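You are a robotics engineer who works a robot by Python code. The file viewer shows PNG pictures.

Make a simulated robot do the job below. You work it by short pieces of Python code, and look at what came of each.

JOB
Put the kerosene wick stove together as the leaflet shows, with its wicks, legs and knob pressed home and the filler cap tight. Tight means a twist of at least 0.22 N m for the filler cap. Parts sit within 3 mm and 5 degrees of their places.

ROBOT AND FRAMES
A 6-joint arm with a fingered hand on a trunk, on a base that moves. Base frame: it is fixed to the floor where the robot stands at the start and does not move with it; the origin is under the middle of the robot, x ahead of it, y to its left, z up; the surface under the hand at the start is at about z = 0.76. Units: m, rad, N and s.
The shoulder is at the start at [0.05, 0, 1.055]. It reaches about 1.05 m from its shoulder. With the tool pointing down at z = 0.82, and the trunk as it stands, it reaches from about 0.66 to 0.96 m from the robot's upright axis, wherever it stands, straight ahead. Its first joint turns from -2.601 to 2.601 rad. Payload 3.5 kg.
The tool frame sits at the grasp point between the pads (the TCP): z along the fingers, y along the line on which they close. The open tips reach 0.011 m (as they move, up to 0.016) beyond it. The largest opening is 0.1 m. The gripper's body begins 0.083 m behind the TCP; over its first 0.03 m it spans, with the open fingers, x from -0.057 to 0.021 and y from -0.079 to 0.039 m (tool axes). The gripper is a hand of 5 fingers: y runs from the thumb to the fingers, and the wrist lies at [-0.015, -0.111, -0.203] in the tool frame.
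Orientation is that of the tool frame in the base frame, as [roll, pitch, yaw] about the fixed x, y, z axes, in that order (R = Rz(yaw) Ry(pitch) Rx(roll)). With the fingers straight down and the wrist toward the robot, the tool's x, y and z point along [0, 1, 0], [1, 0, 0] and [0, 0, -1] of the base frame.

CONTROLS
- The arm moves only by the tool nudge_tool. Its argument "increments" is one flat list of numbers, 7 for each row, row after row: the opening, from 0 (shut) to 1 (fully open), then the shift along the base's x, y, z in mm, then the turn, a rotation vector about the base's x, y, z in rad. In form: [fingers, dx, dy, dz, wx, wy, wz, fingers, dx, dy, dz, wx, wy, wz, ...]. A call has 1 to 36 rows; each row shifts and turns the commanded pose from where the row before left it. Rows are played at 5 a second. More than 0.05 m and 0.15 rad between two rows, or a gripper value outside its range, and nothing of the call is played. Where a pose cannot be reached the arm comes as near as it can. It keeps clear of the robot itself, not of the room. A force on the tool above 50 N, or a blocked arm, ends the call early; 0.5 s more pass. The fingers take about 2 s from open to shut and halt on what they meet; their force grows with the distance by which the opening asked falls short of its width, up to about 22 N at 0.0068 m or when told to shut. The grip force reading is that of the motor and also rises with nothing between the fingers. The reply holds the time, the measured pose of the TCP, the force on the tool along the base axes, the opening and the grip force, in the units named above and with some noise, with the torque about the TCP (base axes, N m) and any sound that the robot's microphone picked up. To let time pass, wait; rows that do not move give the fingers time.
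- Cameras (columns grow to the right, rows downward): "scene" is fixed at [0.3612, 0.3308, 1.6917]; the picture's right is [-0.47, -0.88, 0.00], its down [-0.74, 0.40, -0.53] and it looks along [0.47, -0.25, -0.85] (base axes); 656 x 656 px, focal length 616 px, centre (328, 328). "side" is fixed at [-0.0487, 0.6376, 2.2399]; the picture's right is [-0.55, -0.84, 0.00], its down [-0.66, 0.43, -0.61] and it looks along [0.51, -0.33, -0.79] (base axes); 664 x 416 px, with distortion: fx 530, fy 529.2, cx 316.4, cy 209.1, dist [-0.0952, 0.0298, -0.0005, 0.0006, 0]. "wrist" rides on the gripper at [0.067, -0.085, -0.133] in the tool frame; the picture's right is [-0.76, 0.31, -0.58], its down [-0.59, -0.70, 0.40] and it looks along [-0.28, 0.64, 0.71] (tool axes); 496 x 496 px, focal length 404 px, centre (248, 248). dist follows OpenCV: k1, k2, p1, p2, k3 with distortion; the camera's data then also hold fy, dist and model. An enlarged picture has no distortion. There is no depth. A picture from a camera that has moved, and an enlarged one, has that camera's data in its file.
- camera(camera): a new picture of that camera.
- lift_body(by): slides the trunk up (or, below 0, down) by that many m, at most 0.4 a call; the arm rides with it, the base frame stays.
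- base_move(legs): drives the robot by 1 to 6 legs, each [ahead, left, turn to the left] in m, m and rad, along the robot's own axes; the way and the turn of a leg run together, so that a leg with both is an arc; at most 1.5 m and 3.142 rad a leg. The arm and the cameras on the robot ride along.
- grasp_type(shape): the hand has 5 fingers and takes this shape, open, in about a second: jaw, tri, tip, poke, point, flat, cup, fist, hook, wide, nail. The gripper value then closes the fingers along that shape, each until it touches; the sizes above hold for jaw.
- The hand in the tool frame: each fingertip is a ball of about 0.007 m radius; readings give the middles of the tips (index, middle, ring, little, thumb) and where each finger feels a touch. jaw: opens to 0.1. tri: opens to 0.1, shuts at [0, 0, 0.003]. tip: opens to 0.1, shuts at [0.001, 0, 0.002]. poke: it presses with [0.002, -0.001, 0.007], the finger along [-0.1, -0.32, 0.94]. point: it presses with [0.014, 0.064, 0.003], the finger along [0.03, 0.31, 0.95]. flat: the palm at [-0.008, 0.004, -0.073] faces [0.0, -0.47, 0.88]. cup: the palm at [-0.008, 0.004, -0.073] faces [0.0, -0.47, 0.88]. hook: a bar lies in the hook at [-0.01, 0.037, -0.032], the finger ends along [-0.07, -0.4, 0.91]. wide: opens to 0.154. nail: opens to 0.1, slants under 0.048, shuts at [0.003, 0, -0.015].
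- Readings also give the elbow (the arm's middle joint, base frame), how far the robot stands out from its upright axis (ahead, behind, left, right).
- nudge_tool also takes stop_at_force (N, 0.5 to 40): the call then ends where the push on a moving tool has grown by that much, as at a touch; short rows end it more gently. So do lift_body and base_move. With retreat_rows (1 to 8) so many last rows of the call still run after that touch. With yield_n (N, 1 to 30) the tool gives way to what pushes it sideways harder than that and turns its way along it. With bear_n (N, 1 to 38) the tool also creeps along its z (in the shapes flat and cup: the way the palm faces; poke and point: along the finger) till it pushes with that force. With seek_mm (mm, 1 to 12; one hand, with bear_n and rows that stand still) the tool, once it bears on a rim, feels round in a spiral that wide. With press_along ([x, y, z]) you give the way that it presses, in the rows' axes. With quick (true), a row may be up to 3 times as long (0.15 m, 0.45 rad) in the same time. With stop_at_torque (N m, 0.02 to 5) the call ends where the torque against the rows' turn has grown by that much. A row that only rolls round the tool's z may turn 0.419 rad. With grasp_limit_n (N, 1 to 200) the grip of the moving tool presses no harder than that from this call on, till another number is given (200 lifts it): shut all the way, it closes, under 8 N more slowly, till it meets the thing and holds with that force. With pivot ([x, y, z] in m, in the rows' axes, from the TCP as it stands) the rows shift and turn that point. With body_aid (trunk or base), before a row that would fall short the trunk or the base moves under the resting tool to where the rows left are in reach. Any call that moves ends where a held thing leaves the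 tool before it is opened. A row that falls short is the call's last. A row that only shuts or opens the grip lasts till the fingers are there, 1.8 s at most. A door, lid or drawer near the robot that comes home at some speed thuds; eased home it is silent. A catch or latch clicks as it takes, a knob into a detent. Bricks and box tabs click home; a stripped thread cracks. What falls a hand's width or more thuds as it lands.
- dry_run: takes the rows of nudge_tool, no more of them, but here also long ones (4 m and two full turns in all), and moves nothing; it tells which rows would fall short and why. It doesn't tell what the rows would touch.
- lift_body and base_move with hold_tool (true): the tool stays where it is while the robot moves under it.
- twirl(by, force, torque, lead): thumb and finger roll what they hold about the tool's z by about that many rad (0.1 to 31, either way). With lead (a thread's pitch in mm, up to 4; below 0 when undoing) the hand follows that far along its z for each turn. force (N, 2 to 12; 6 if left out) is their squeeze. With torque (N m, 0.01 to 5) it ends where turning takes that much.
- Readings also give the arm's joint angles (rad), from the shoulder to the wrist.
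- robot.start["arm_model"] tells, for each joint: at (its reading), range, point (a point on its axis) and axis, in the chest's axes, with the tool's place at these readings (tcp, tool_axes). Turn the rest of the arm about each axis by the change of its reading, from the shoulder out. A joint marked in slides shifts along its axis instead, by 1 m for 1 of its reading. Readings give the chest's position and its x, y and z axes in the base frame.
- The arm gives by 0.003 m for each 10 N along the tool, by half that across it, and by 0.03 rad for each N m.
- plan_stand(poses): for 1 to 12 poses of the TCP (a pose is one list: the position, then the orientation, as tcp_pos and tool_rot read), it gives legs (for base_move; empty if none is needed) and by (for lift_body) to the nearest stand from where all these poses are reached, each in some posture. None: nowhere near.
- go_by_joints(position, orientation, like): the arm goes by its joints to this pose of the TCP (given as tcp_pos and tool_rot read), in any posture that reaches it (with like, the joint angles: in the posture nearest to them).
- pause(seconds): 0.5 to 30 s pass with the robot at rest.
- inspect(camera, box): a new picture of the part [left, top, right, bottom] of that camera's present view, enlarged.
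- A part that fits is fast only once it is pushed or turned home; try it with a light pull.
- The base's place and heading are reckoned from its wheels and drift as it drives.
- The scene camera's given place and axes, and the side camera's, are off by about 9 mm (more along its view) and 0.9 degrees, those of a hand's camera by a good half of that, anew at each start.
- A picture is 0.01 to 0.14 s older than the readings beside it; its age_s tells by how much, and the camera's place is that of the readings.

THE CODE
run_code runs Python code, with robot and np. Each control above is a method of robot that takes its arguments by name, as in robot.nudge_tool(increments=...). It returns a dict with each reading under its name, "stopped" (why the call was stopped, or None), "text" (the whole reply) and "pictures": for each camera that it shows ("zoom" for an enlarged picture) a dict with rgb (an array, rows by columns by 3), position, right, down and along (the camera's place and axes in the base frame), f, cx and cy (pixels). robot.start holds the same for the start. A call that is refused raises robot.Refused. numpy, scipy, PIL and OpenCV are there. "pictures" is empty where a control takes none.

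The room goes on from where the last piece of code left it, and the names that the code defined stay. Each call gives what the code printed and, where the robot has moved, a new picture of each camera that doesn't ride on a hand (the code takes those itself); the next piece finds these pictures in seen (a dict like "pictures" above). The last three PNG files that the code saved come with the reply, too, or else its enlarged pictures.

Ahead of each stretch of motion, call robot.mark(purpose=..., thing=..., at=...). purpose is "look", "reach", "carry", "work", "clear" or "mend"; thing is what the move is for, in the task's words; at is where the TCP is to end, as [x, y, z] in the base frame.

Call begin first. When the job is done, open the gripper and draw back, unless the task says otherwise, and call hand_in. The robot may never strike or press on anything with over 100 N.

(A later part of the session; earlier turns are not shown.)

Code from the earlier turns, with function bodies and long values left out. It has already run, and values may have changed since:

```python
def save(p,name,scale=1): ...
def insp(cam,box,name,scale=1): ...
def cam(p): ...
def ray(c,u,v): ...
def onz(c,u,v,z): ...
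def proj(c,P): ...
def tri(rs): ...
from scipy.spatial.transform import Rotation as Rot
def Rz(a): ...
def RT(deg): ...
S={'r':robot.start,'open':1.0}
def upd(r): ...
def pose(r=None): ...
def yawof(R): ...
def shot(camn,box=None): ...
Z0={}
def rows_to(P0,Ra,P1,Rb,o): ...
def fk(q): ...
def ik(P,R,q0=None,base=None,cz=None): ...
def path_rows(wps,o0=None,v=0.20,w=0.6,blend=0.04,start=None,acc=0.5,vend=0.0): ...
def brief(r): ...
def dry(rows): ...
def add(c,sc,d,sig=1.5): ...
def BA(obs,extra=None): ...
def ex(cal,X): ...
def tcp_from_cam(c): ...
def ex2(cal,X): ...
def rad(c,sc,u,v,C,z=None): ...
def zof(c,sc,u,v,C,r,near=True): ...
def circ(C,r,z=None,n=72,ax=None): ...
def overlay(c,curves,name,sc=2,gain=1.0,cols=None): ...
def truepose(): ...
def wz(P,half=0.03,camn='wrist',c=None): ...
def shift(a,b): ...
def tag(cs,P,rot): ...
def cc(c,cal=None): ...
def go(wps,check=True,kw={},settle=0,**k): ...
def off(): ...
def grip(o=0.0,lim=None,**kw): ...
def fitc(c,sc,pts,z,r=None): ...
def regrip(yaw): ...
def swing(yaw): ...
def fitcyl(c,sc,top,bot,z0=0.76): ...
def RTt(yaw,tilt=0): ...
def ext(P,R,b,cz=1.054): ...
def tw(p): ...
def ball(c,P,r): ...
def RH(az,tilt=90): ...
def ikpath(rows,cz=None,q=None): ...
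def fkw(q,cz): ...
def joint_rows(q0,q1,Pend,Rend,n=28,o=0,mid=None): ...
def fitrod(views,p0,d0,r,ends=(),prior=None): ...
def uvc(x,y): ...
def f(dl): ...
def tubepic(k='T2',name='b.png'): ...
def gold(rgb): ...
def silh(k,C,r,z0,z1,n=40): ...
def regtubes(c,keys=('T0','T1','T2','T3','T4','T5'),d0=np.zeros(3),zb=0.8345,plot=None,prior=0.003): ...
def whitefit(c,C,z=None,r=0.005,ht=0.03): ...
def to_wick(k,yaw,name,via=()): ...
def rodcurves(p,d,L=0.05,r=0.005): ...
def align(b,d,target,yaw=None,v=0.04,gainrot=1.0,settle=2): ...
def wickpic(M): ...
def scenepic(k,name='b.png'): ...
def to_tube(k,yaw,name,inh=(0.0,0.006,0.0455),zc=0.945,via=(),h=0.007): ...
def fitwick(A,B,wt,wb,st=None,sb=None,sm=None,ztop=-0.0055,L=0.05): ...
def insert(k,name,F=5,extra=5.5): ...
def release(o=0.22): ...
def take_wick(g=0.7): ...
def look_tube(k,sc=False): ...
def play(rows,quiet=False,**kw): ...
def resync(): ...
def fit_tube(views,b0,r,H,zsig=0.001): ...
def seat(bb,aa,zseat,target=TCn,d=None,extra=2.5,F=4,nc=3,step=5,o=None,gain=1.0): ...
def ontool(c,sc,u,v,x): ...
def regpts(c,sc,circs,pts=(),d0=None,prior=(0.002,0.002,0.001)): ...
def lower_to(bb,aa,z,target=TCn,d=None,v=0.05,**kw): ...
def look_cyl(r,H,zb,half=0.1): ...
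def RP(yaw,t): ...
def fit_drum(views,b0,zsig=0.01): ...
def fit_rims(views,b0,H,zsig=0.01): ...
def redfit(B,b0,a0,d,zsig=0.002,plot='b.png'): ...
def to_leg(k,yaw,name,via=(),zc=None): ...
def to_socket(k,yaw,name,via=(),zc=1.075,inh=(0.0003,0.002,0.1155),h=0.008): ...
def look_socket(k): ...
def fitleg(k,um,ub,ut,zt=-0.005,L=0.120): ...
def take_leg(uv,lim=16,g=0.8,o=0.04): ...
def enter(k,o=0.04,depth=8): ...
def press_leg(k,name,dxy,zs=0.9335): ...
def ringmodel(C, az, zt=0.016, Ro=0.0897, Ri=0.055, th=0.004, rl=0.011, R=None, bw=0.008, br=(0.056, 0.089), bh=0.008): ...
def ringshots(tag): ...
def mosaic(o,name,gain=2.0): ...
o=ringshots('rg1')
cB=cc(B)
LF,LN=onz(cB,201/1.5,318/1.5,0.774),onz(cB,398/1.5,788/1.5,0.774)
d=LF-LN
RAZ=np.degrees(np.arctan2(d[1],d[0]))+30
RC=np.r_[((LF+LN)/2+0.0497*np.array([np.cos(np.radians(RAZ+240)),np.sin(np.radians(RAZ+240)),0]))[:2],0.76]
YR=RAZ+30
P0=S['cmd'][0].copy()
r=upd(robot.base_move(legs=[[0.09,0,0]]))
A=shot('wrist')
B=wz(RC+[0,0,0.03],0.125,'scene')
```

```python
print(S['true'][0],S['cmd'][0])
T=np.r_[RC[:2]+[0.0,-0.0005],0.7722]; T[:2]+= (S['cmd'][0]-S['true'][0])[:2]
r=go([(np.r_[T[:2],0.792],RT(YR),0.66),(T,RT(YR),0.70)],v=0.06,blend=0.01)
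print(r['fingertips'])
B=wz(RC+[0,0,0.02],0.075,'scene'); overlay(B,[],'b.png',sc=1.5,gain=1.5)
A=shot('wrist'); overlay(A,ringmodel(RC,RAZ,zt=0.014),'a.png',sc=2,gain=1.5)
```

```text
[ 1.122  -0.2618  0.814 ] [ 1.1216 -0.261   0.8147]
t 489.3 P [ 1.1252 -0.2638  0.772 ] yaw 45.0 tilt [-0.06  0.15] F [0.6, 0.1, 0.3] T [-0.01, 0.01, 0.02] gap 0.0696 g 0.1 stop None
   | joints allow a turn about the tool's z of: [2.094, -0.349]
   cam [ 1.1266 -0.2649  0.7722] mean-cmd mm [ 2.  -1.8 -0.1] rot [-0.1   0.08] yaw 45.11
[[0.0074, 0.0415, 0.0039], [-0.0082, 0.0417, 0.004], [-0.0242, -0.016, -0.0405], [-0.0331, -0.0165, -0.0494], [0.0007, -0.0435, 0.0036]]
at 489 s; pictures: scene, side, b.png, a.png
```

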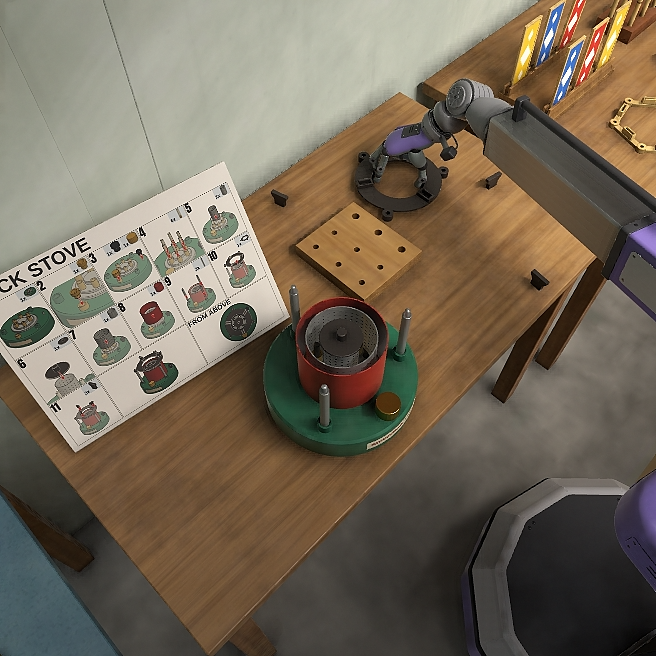

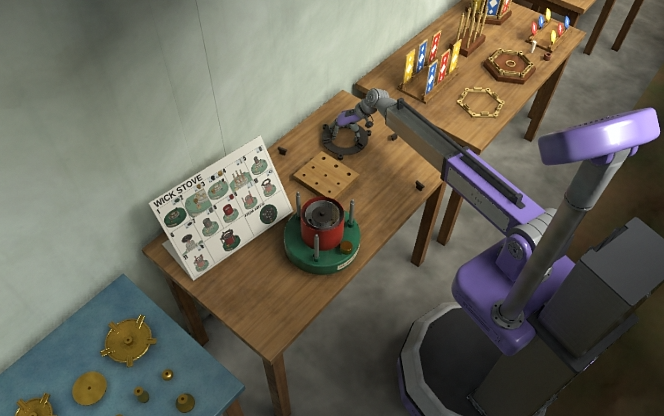

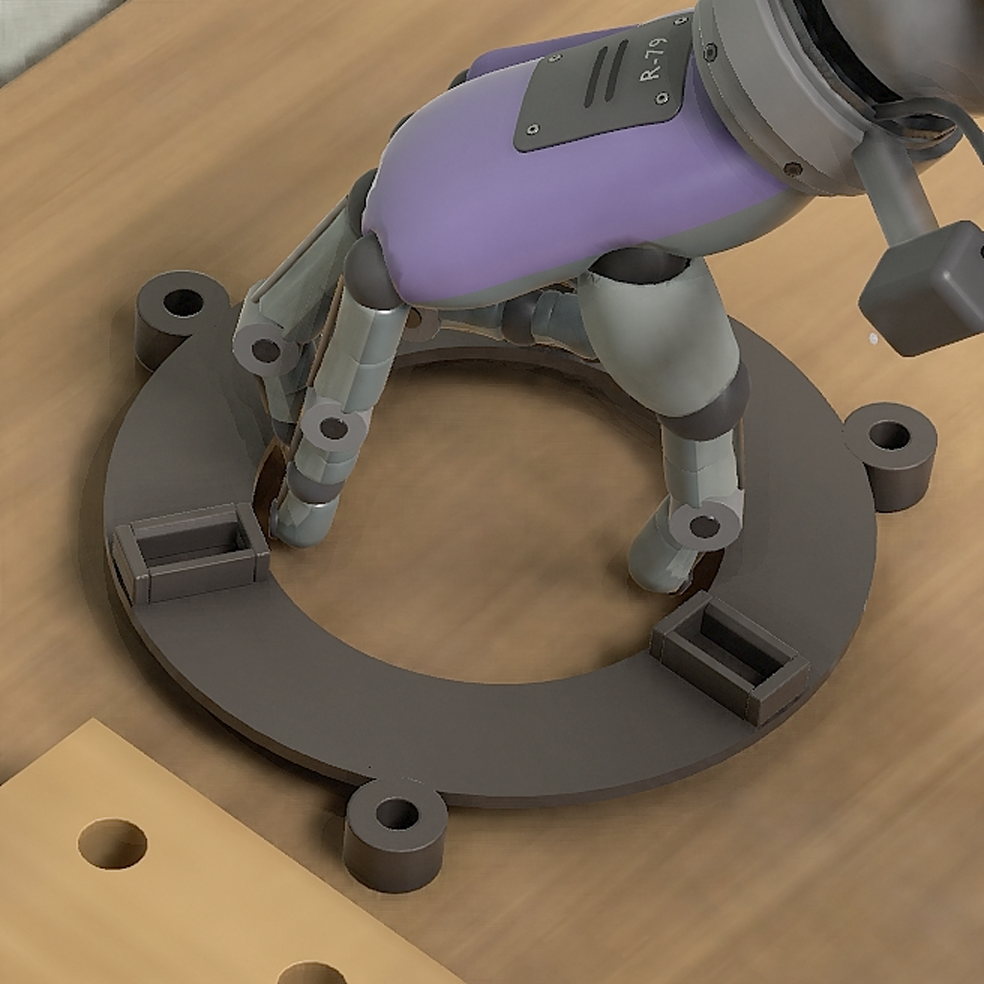

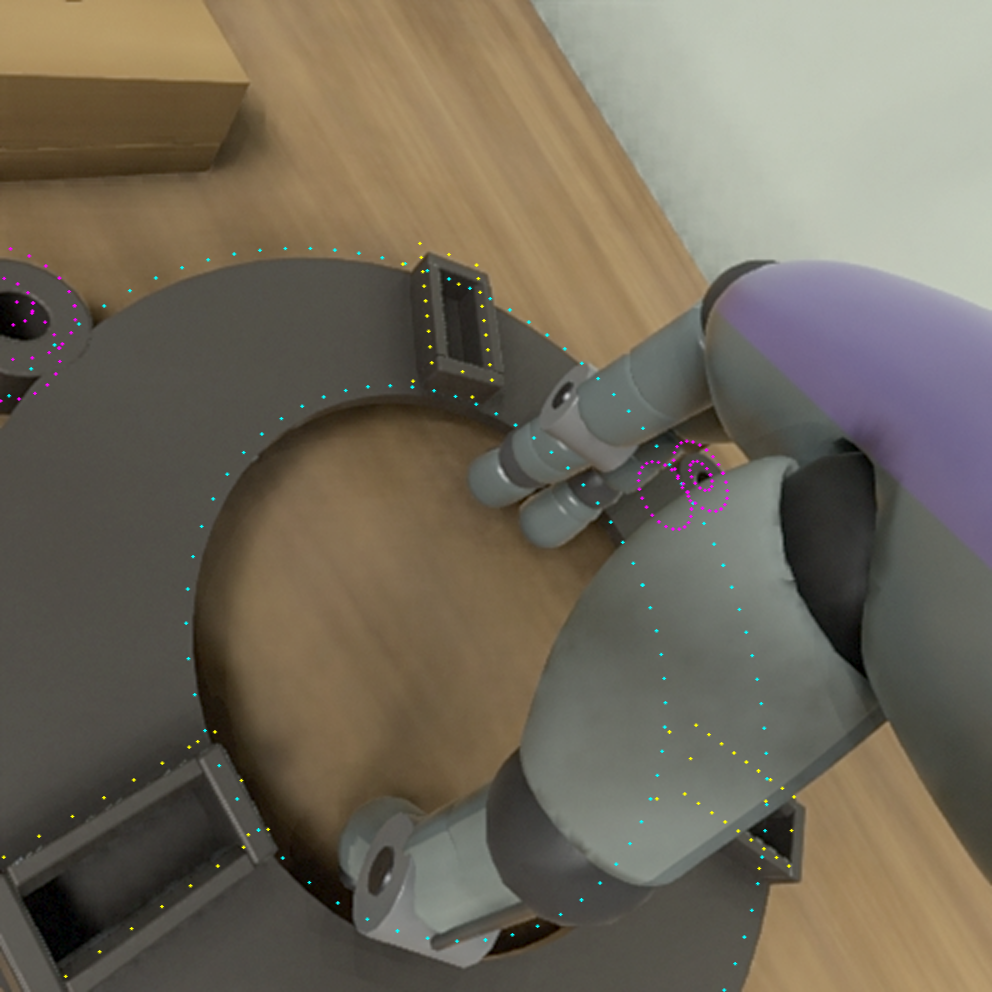

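```python
r=play([[0.8,0,0,0,0,0,0],[1.0,0,0,0,0,0,0],[1.0,0,0,0,0,0,0],[1.0,0,0,0,0,0,0]])
print(r['fingertips'])
B=wz(RC+[0,0,0.02],0.075,'scene'); overlay(B,[],'b.png',sc=1.5,gain=1.5)
A=shot('wrist'); overlay(A,ringmodel(RC,RAZ,zt=0.014),'a.png',sc=2,gain=1.5); Z0['ri0']=A; Z0['ri0pose']=S['true']
```

```text
t 491.6 P [ 1.1268 -0.262   0.7725] yaw 45.2 tilt [-0.51  0.67] F [2.2, 0.9, 2.4] T [-0.27, 0.31, 0.03] gap 0.1 g 0.0 stop None
   | mean force: [-0.41, -0.59, 1.82]
   | touch: [[0.013, 0.0589, -0.0001], [-0.0108, 0.0593, -0.0023], -, -, [-0.0003, -0.0521, 0.006]]
   | joints allow a turn about the tool's z of: [2.094, -0.349]
   cam [ 1.1285 -0.2628  0.7731] mean-cmd mm [3.2 0.7 0.6] rot [-0.66  0.74] yaw 45.18
[[0.0079, 0.0533, 0.0012], [-0.0083, 0.0531, 0.005], [-0.0242, -0.016, -0.0405], [-0.0331, -0.0165, -0.0494], [0.0002, -0.0453, 0.007]]
at 492 s; pictures: scene, side, b.png, a.png
```

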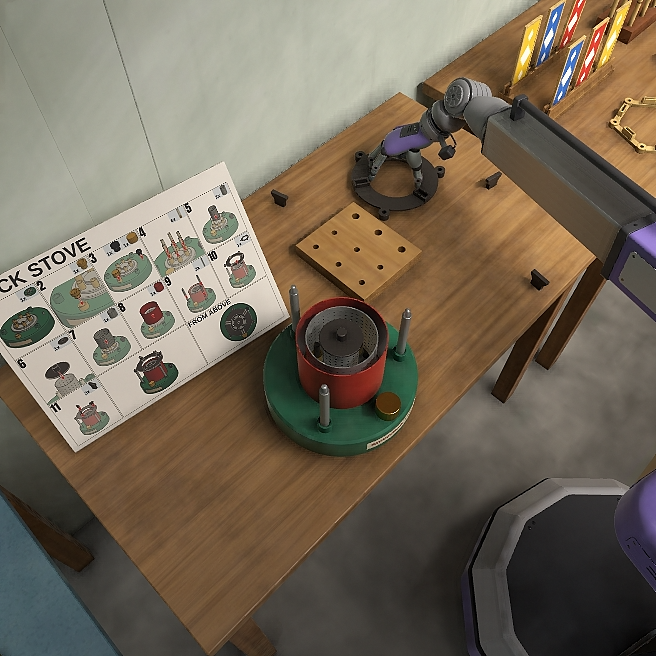

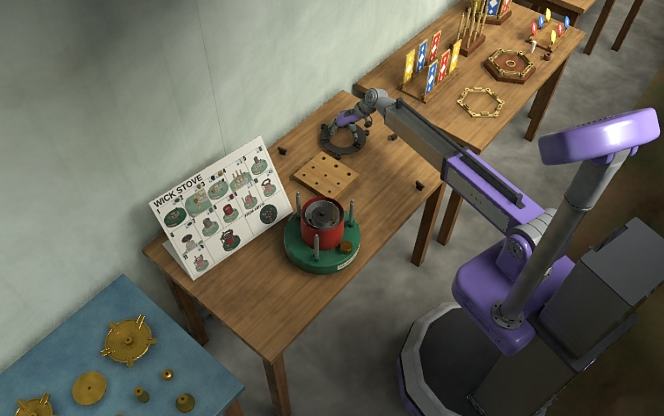

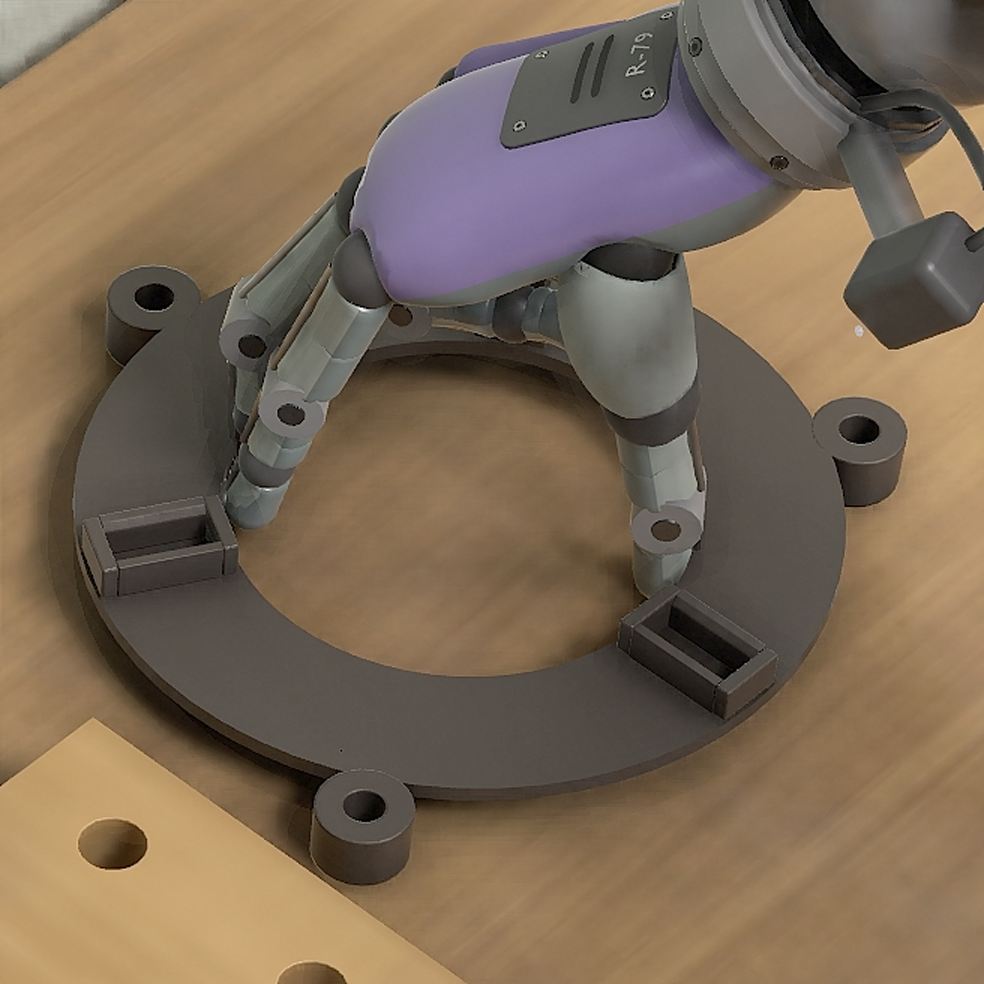

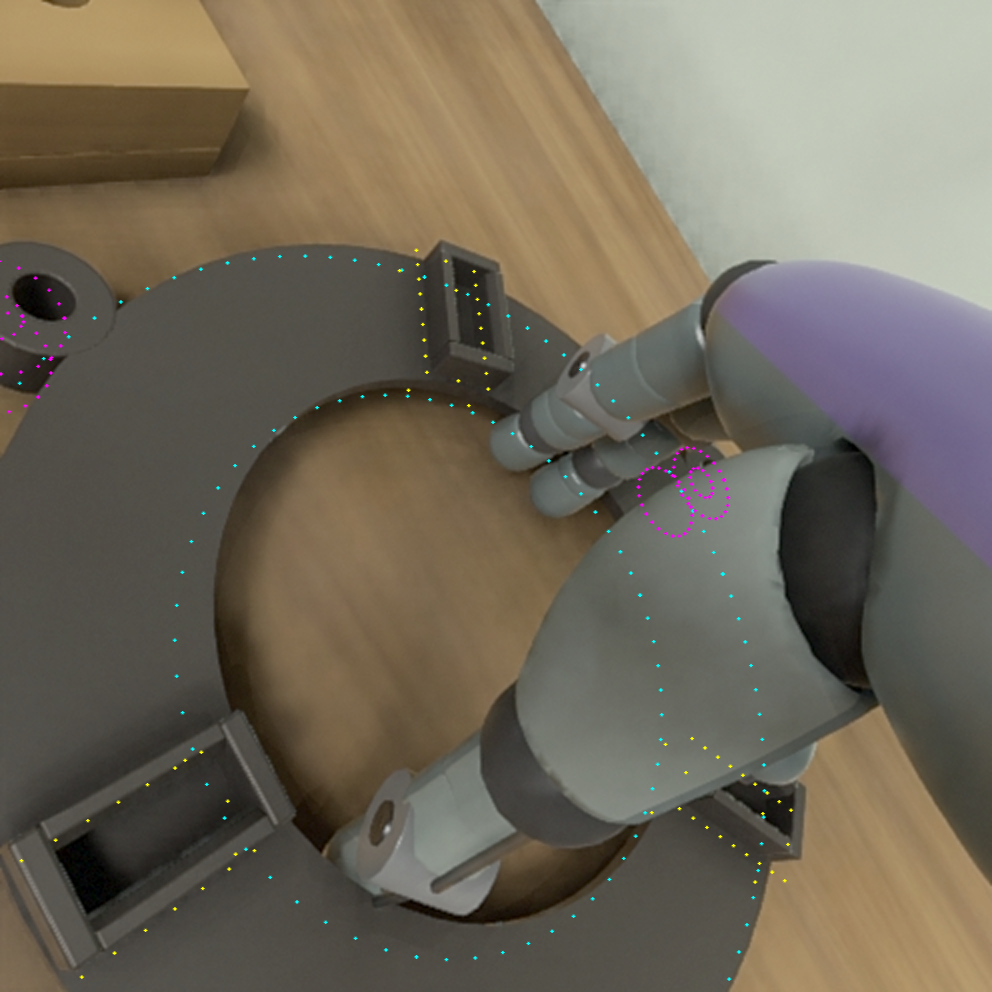

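```python
robot.mark(purpose='carry',thing='top ring',at=[0.765,0.076,0.952])
r=go([(S['cmd'][0]+[0,0,0.020],None,None)],v=0.03,acc=0.1,settle=3)
print(r['fingertips'])
B=wz(RC+[0,0,0.03],0.125,'scene'); overlay(B,[],'b.png',sc=1.5,gain=1.5)
A=shot('wrist'); overlay(A,[],'a.png',sc=2,gain=1.5); Z0['ri1']=A
```

```text
t 493.8 P [ 1.1252 -0.263   0.7902] yaw 45.1 tilt [-0.15  0.31] F [-0.6, 0.3, -4.1] T [-0.01, -0.02, 0.02] gap 0.0966 g 0.3 stop None
   | mean force: [-0.07, -0.31, -5.35]
   | touch: [-, [-0.0113, 0.063, -0.0028], -, -, [0.001, -0.0496, 0.0027]]
   | joints allow a turn about the tool's z of: [2.094, -0.349]
   cam [ 1.1262 -0.2625  0.7897] mean-cmd mm [ 1.2  0.4 -2.2] rot [-0.08  0.31] yaw 45.15
[[0.0086, 0.0552, -0.0005], [-0.0093, 0.0563, 0.0042], [-0.0242, -0.016, -0.0405], [-0.0331, -0.0165, -0.0494], [-0.0005, -0.0424, 0.0048]]
at 494 s; pictures: scene, side, b.png, a.png
```

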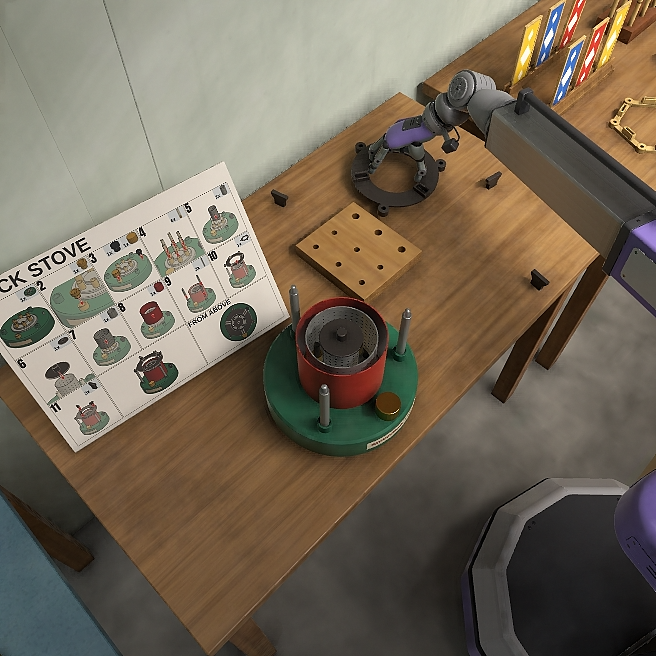

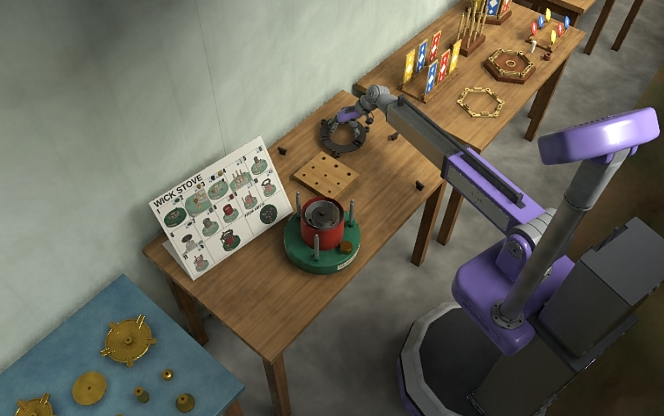

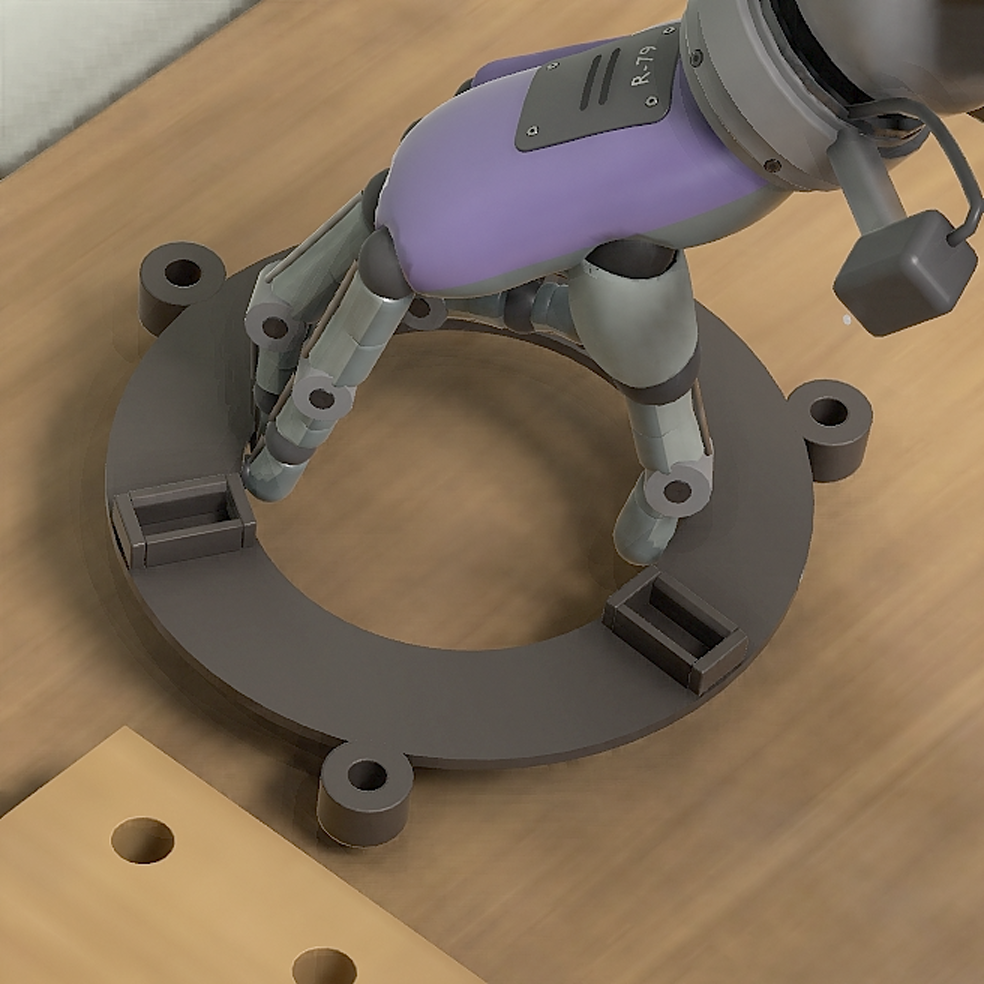

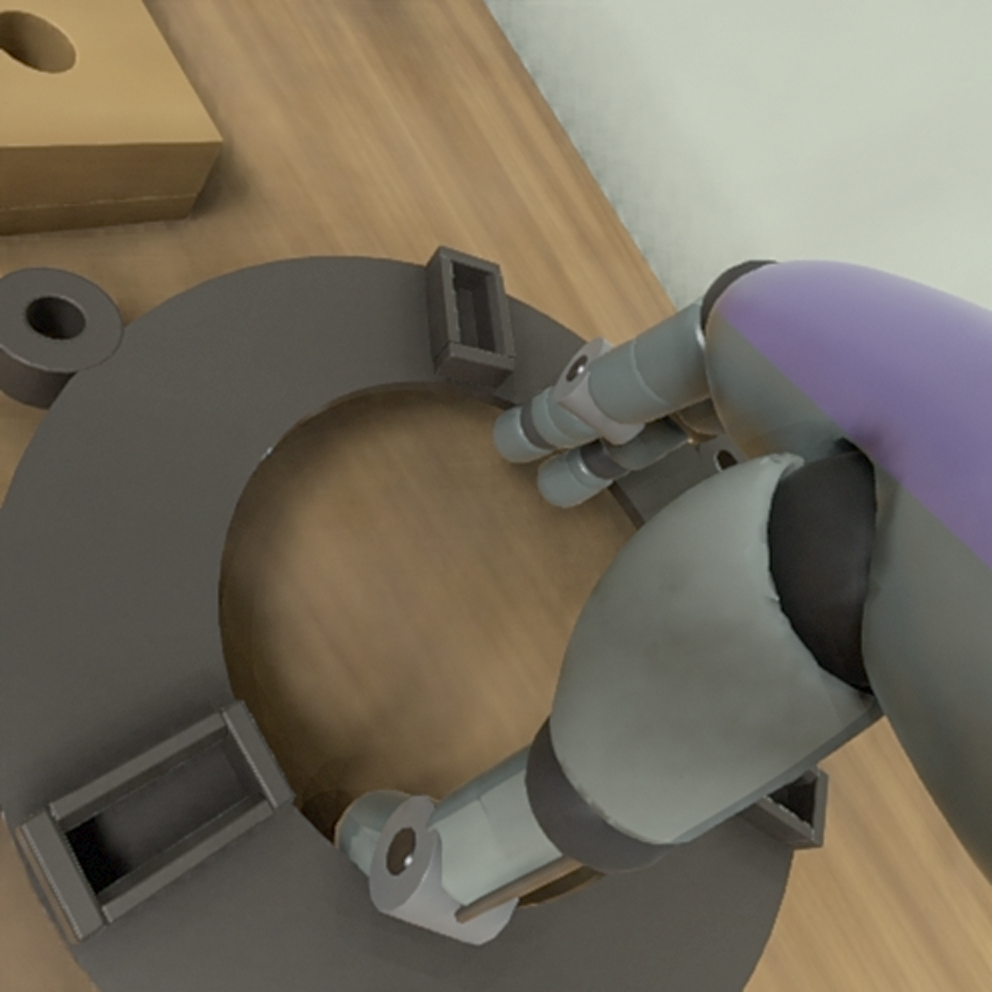

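```python
from scipy.optimize import least_squares
RL=0.0996
def rp(kind,k=0):
    a=np.radians(120*k)
    if kind=='lug': return np.array([RL*np.cos(a),RL*np.sin(a),0.014])
def boxpt(k,rr,t,z=0.022):
    a=np.radians(60+120*k); e=np.array([np.cos(a),np.sin(a),0]); tt=np.array([-e[1],e[0],0]); return e*rr+tt*t+[0,0,z]
def fitring(obs,C0,az0,prior=None):
    def pose_(x): return x[:3],Rot.from_rotvec([x[3],x[4],0]).as_matrix()@Rot.from_rotvec([0,0,x[5]]).as_matrix()
    def res(x):
        C,R=pose_(x); out=[]
        for cam,sc,p,uv,d in obs:
            P=C+R@p+d; dist=(P-cam['position'])@cam['along']
            out+=list((proj(cam,P)-np.array(uv)/sc)*dist/cam['f']*1000)
        if prior: out+=prior(C,R)
        return out
    s=least_squares(res,np.r_[C0,0,0,np.radians(az0)],x_scale=[.001]*3+[.01]*3); C,R=pose_(s.x)
    print('C',C,'tilt',np.degrees(s.x[3:5]).round(2),'az %.2f'%np.degrees(s.x[5]),'res',np.round(s.fun,2)); print('lug bottoms',[ (C+R@(rp('lug',k)-[0,0,.014])).round(4) for k in range(3)]); return C,R
cB=cc(B); Z=np.zeros(3)
obs=[(cB,1.5,rp('lug',0),(182,272),Z),(cB,1.5,rp('lug',2),(828,410),Z),(cB,1.5,rp('lug',1),(367,774),Z)]
C,R=fitring(obs,RC+[0,0,0.015],RAZ)
Pt,Rt=S['true']
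def pri(C,R):
    t=S['r']['touch']; return []
print(S['r']['touch'])
for p in ([-0.0113, 0.063, -0.0028],[0.001, -0.0496, 0.0027]):
    w=S['mean']+Rt@np.array(p); print(w,R.T@(w-C))
overlay(B,ringmodel(C,0,zt=0.014,R=R),'b.png',sc=1.5,gain=1.5); overlay(A,ringmodel(C,0,zt=0.014,R=R),'a.png',sc=2,gain=1.5)
D=wz(RC+[0,0,0.02],0.12,'side'); overlay(D,ringmodel(C,0,zt=0.014,R=R),'c.png',sc=2,gain=1.5)
```

```text
C [ 1.1327 -0.2582  0.7761] tilt [-1.8  -3.76] az 14.70 res [ 0. -0. -0. -0.  0.  0.]
lug bottoms [array([ 1.2288, -0.2328,  0.7817]), array([ 1.0628, -0.1875,  0.7693]), array([ 1.1063, -0.3542,  0.7774])]
[None, [-0.0113, 0.063, -0.0028], None, None, [0.001, -0.0496, 0.0027]]
[ 1.1781 -0.2261  0.7924] [0.053  0.0188 0.0142]
[ 1.09   -0.2972  0.7875] [-0.0505 -0.0275  0.0129]
at 494 s; pictures: b.png, a.png, c.png
```

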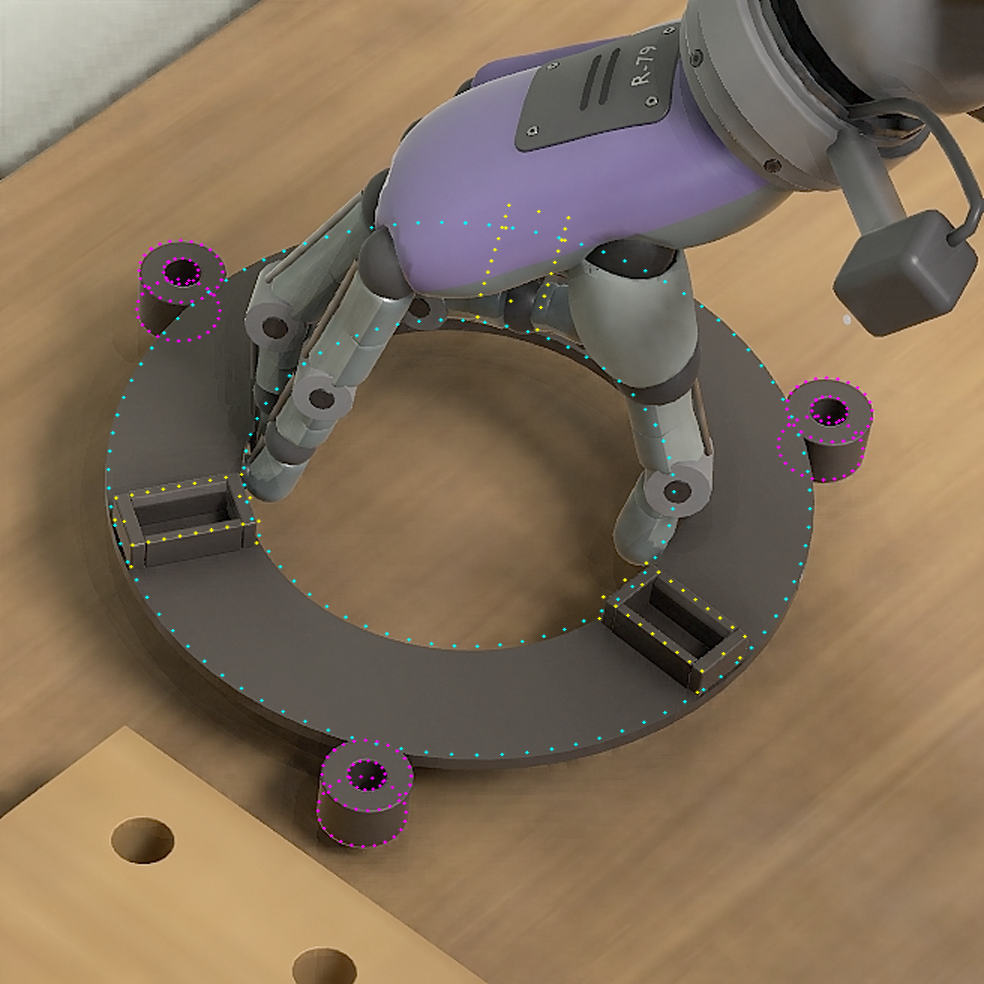

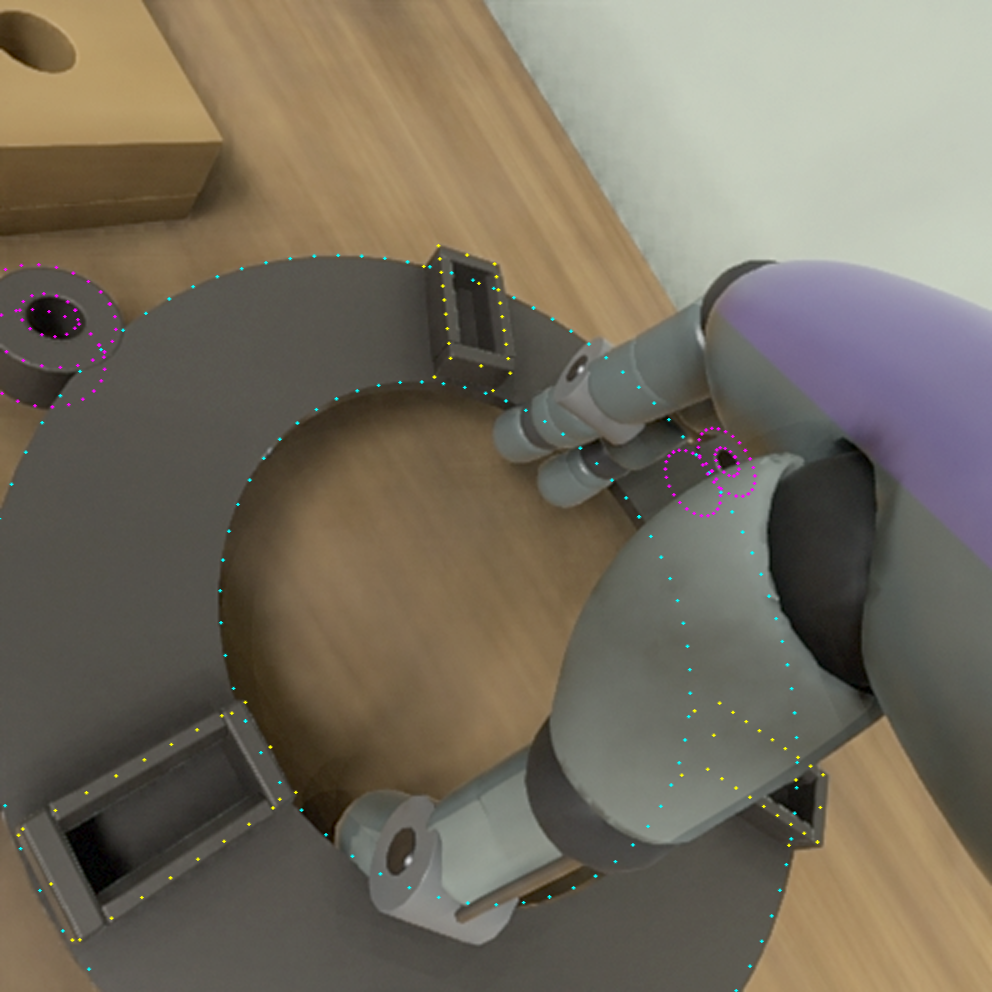

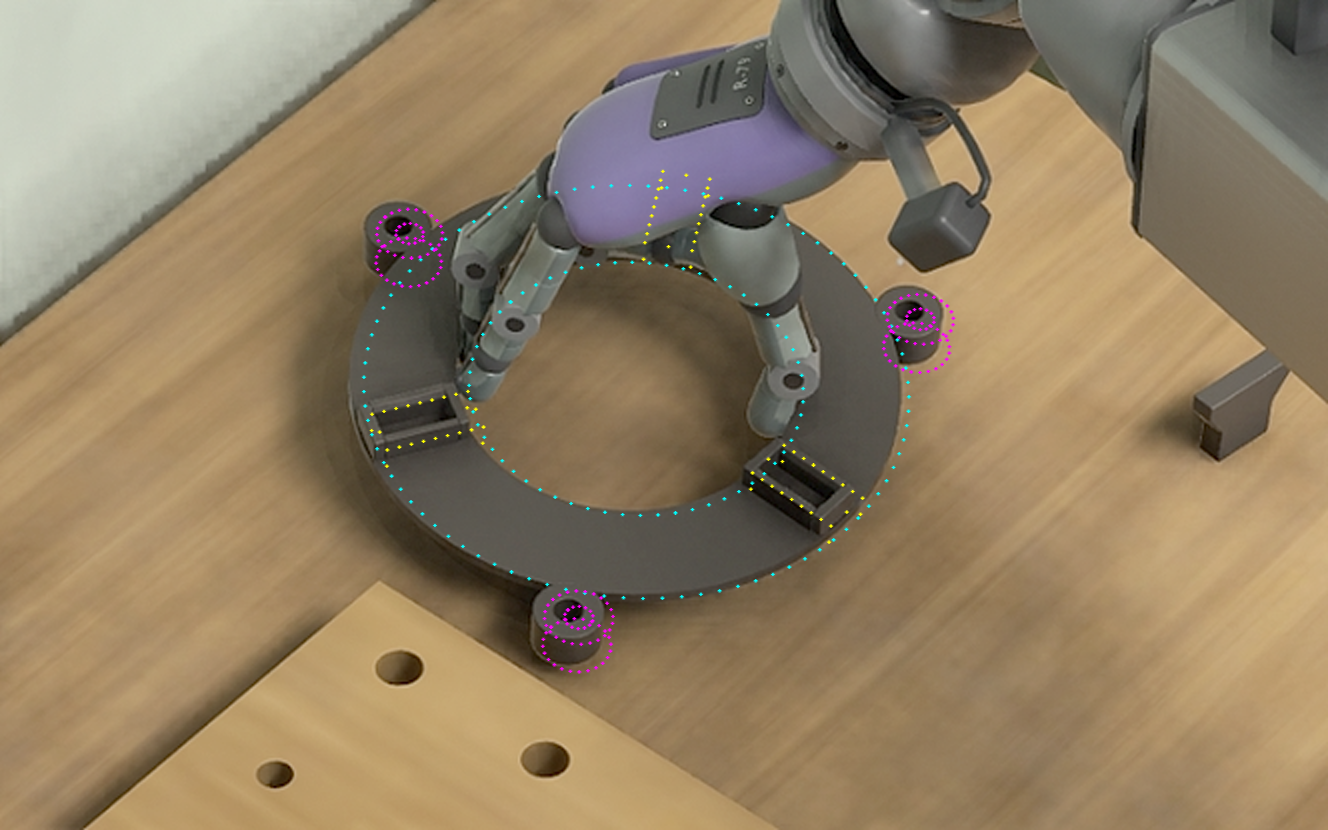

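```python
r=upd(robot.pause(seconds=2.0)); brief(r); print(r['fingertips'])
B2=wz(RC+[0,0,0.03],0.125,'scene'); overlay(B2,ringmodel(C,0,zt=0.014,R=R),'b.png',sc=1.5,gain=1.5)
A2=shot('wrist'); overlay(A2,ringmodel(C,0,zt=0.014,R=R),'a.png',sc=2,gain=1.5)
```

```text
t 495.9 P [ 1.1252 -0.263   0.7901] yaw 45.1 tilt [-0.15  0.31] F [-1.1, 0.9, -5.8] T [-0.02, 0.05, 0.01] gap 0.0979 g 0.0 stop None
   | mean force: [0.18, -0.01, -5.38]
   | touch: [[0.0128, 0.0624, 0.0034], [-0.0112, 0.0642, -0.0008], -, -, [0.0016, -0.0489, 0.0029]]
[[0.009, 0.055, -0.0003], [-0.0087, 0.0575, 0.0033], [-0.0242, -0.016, -0.0405], [-0.0331, -0.0165, -0.0494], [0.0005, -0.041, 0.0044]]
at 496 s; pictures: scene, side, b.png, a.png
```

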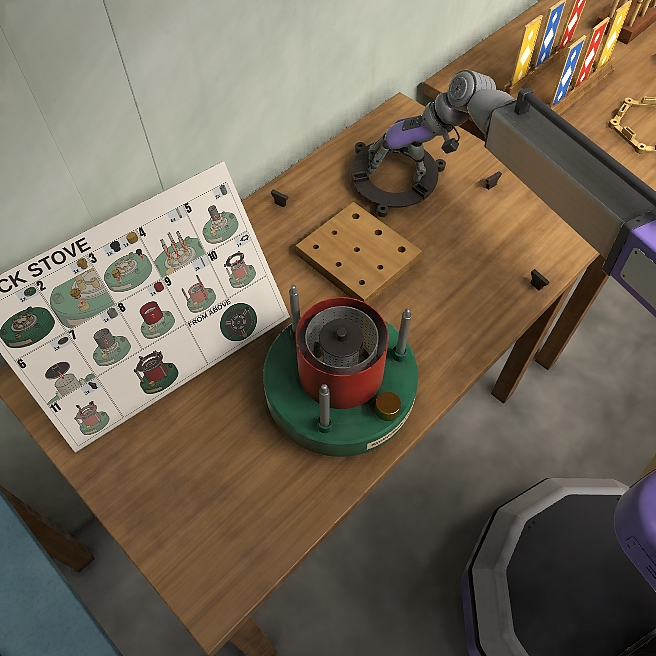

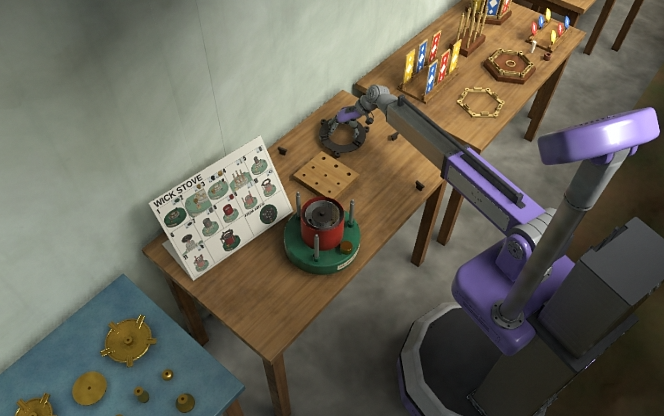

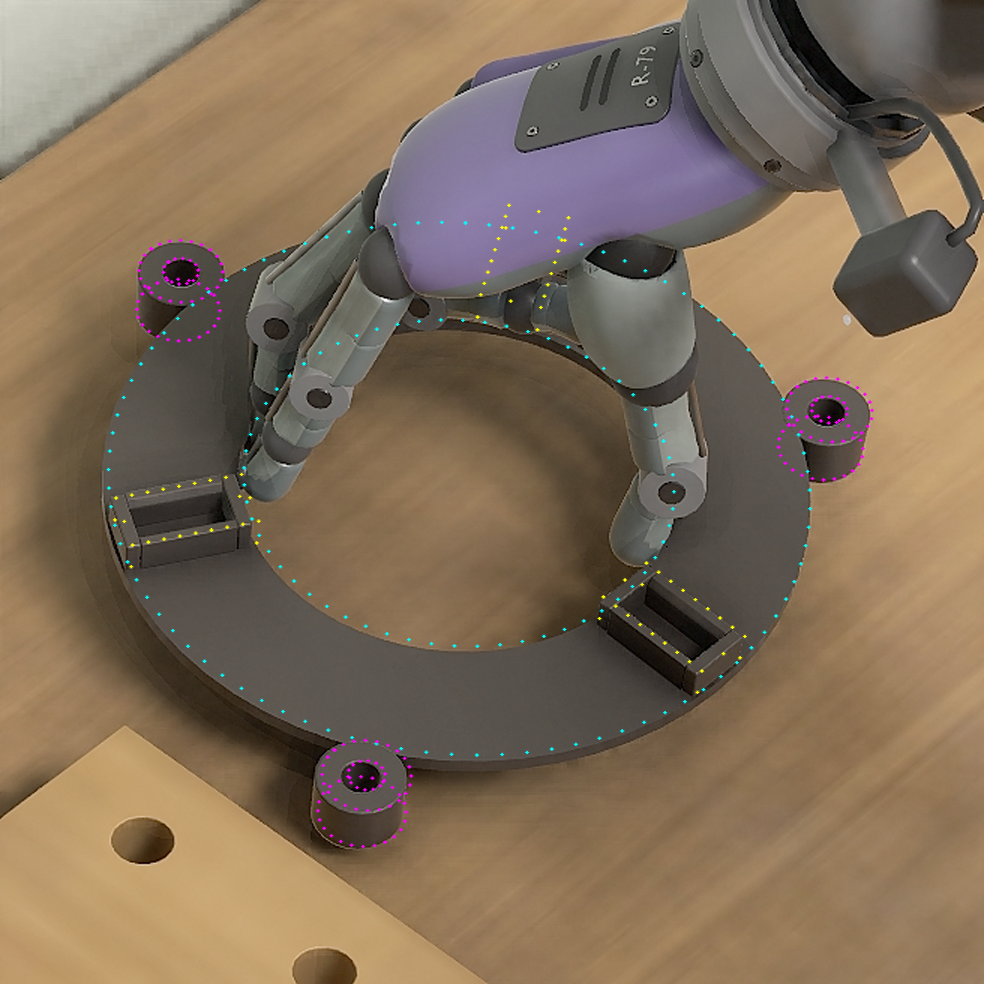

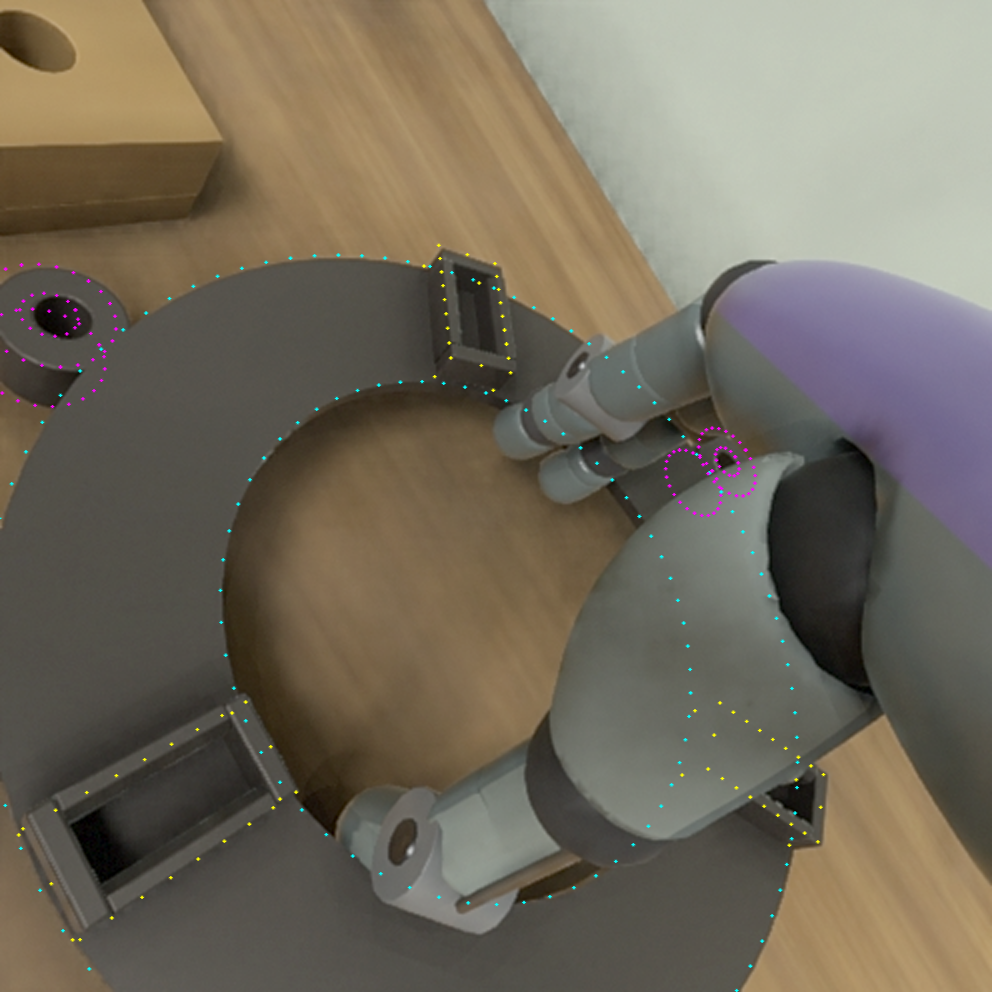

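```python
cB=cc(B2)
C,R=fitring([(cB,1.5,rp('lug',0),(180,272),Z),(cB,1.5,rp('lug',2),(825,410),Z),(cB,1.5,rp('lug',1),(361,776),Z)],C,RAZ)
c3=cc(Z0['legs3']); PS={k:onz(c3,u/2,v/2,0.9385) for k,(u,v) in dict(sC=(299,260),sB=(1153,437),sA=(531,1010)).items()}
PC=np.mean(list(PS.values()),0); PAZ=np.degrees(np.angle(np.mean([np.exp(3j*np.arctan2(*(l-PC)[1::-1])) for l in PS.values()])))/3
print(PS,PC,PAZ,[np.linalg.norm(p-PC) for p in PS.values()])
Pt,Rt=S['true']; Pm=S['mean']
HC,HR_=Rt.T@(C-Pm),Rt.T@R; print('ring in tool',HC)
Rw=Rot.from_euler('z',PAZ,degrees=True).as_matrix()@HR_.T
Tw=PC+[0,0,0.03]-Rw@HC; print(Tw,yawof(Rw))
P0=S['cmd'][0].copy()
print(dry(path_rows([(Tw,Rw,None)],start=S['cmd'])))
Tm=np.array([0.985,-0.125,0.992])
r=go([(P0+[0,0,0.05],None,None),(P0+[-0.03,0.03,0.15],Rw,None),(Tm,Rw,None)],v=0.10,acc=0.12,blend=0.05,settle=2); print(r['fingertips'])
def ringnow():
    Pt,Rt=S['true']; return S['mean']+Rt@HC,Rt@HR_
Cn,Rn=ringnow()
B=wz(Cn+[0,0,0.014],0.125,'scene'); overlay(B,ringmodel(Cn,0,zt=0.014,R=Rn),'b.png',sc=1.5,gain=1.5)
A=shot('wrist'); overlay(A,ringmodel(Pt*0+S['true'][0]+S['true'][1]@(Rt.T@(C-Pt)),0,zt=0.014,R=Rn),'a.png',sc=2,gain=1.5)
```

```text
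C [ 1.1339 -0.258   0.775 ] tilt [-2.31 -3.88] az 14.39 res [ 0.  0.  0. -0.  0. -0.]
lug bottoms [array([ 1.2302, -0.2332,  0.7806]), array([ 1.0645, -0.187 ,  0.7674]), array([ 1.107 , -0.3539,  0.7771])]
{'sC': array([0.8643, 0.1089, 0.9385]), 'sB': array([ 0.7454, -0.0163,  0.9385]), 'sA': array([0.6962, 0.1494, 0.9385])} [0.7686 0.0807 0.9385] 16.50237839092865 [np.float64(0.09977090586675974), np.float64(0.09969074744719823), np.float64(0.0998650758449234)]
ring in tool [-0.0025  0.0092  0.0149]
[0.7616 0.0751 0.9837] 47.32637446615832
every row is in reach
t 500.8 P [ 0.9868 -0.1247  0.9892] yaw 47.3 tilt [1.92 4.07] F [0.6, 0.0, -5.3] T [0.0, 0.02, 0.01] gap 0.0977 g 0.1 stop None
   | mean force: [-0.21, 0.06, -5.28]
   | touch: [-, [-0.0097, 0.0623, -0.0011], -, -, [0.0018, -0.0503, 0.0031]]
   | joints allow a turn about the tool's z of: [2.269, -0.349]
   cam [ 0.9867 -0.1251  0.9905] mean-cmd mm [ 1.7  0.1 -2.2] rot [1.96 4.1 ] yaw 47.30
[[0.0085, 0.0551, 0.0003], [-0.0088, 0.0569, 0.0038], [-0.0242, -0.016, -0.0405], [-0.0331, -0.0165, -0.0494], [0.0001, -0.0429, 0.0047]]
at 501 s; pictures: scene, side, b.png, a.png
```

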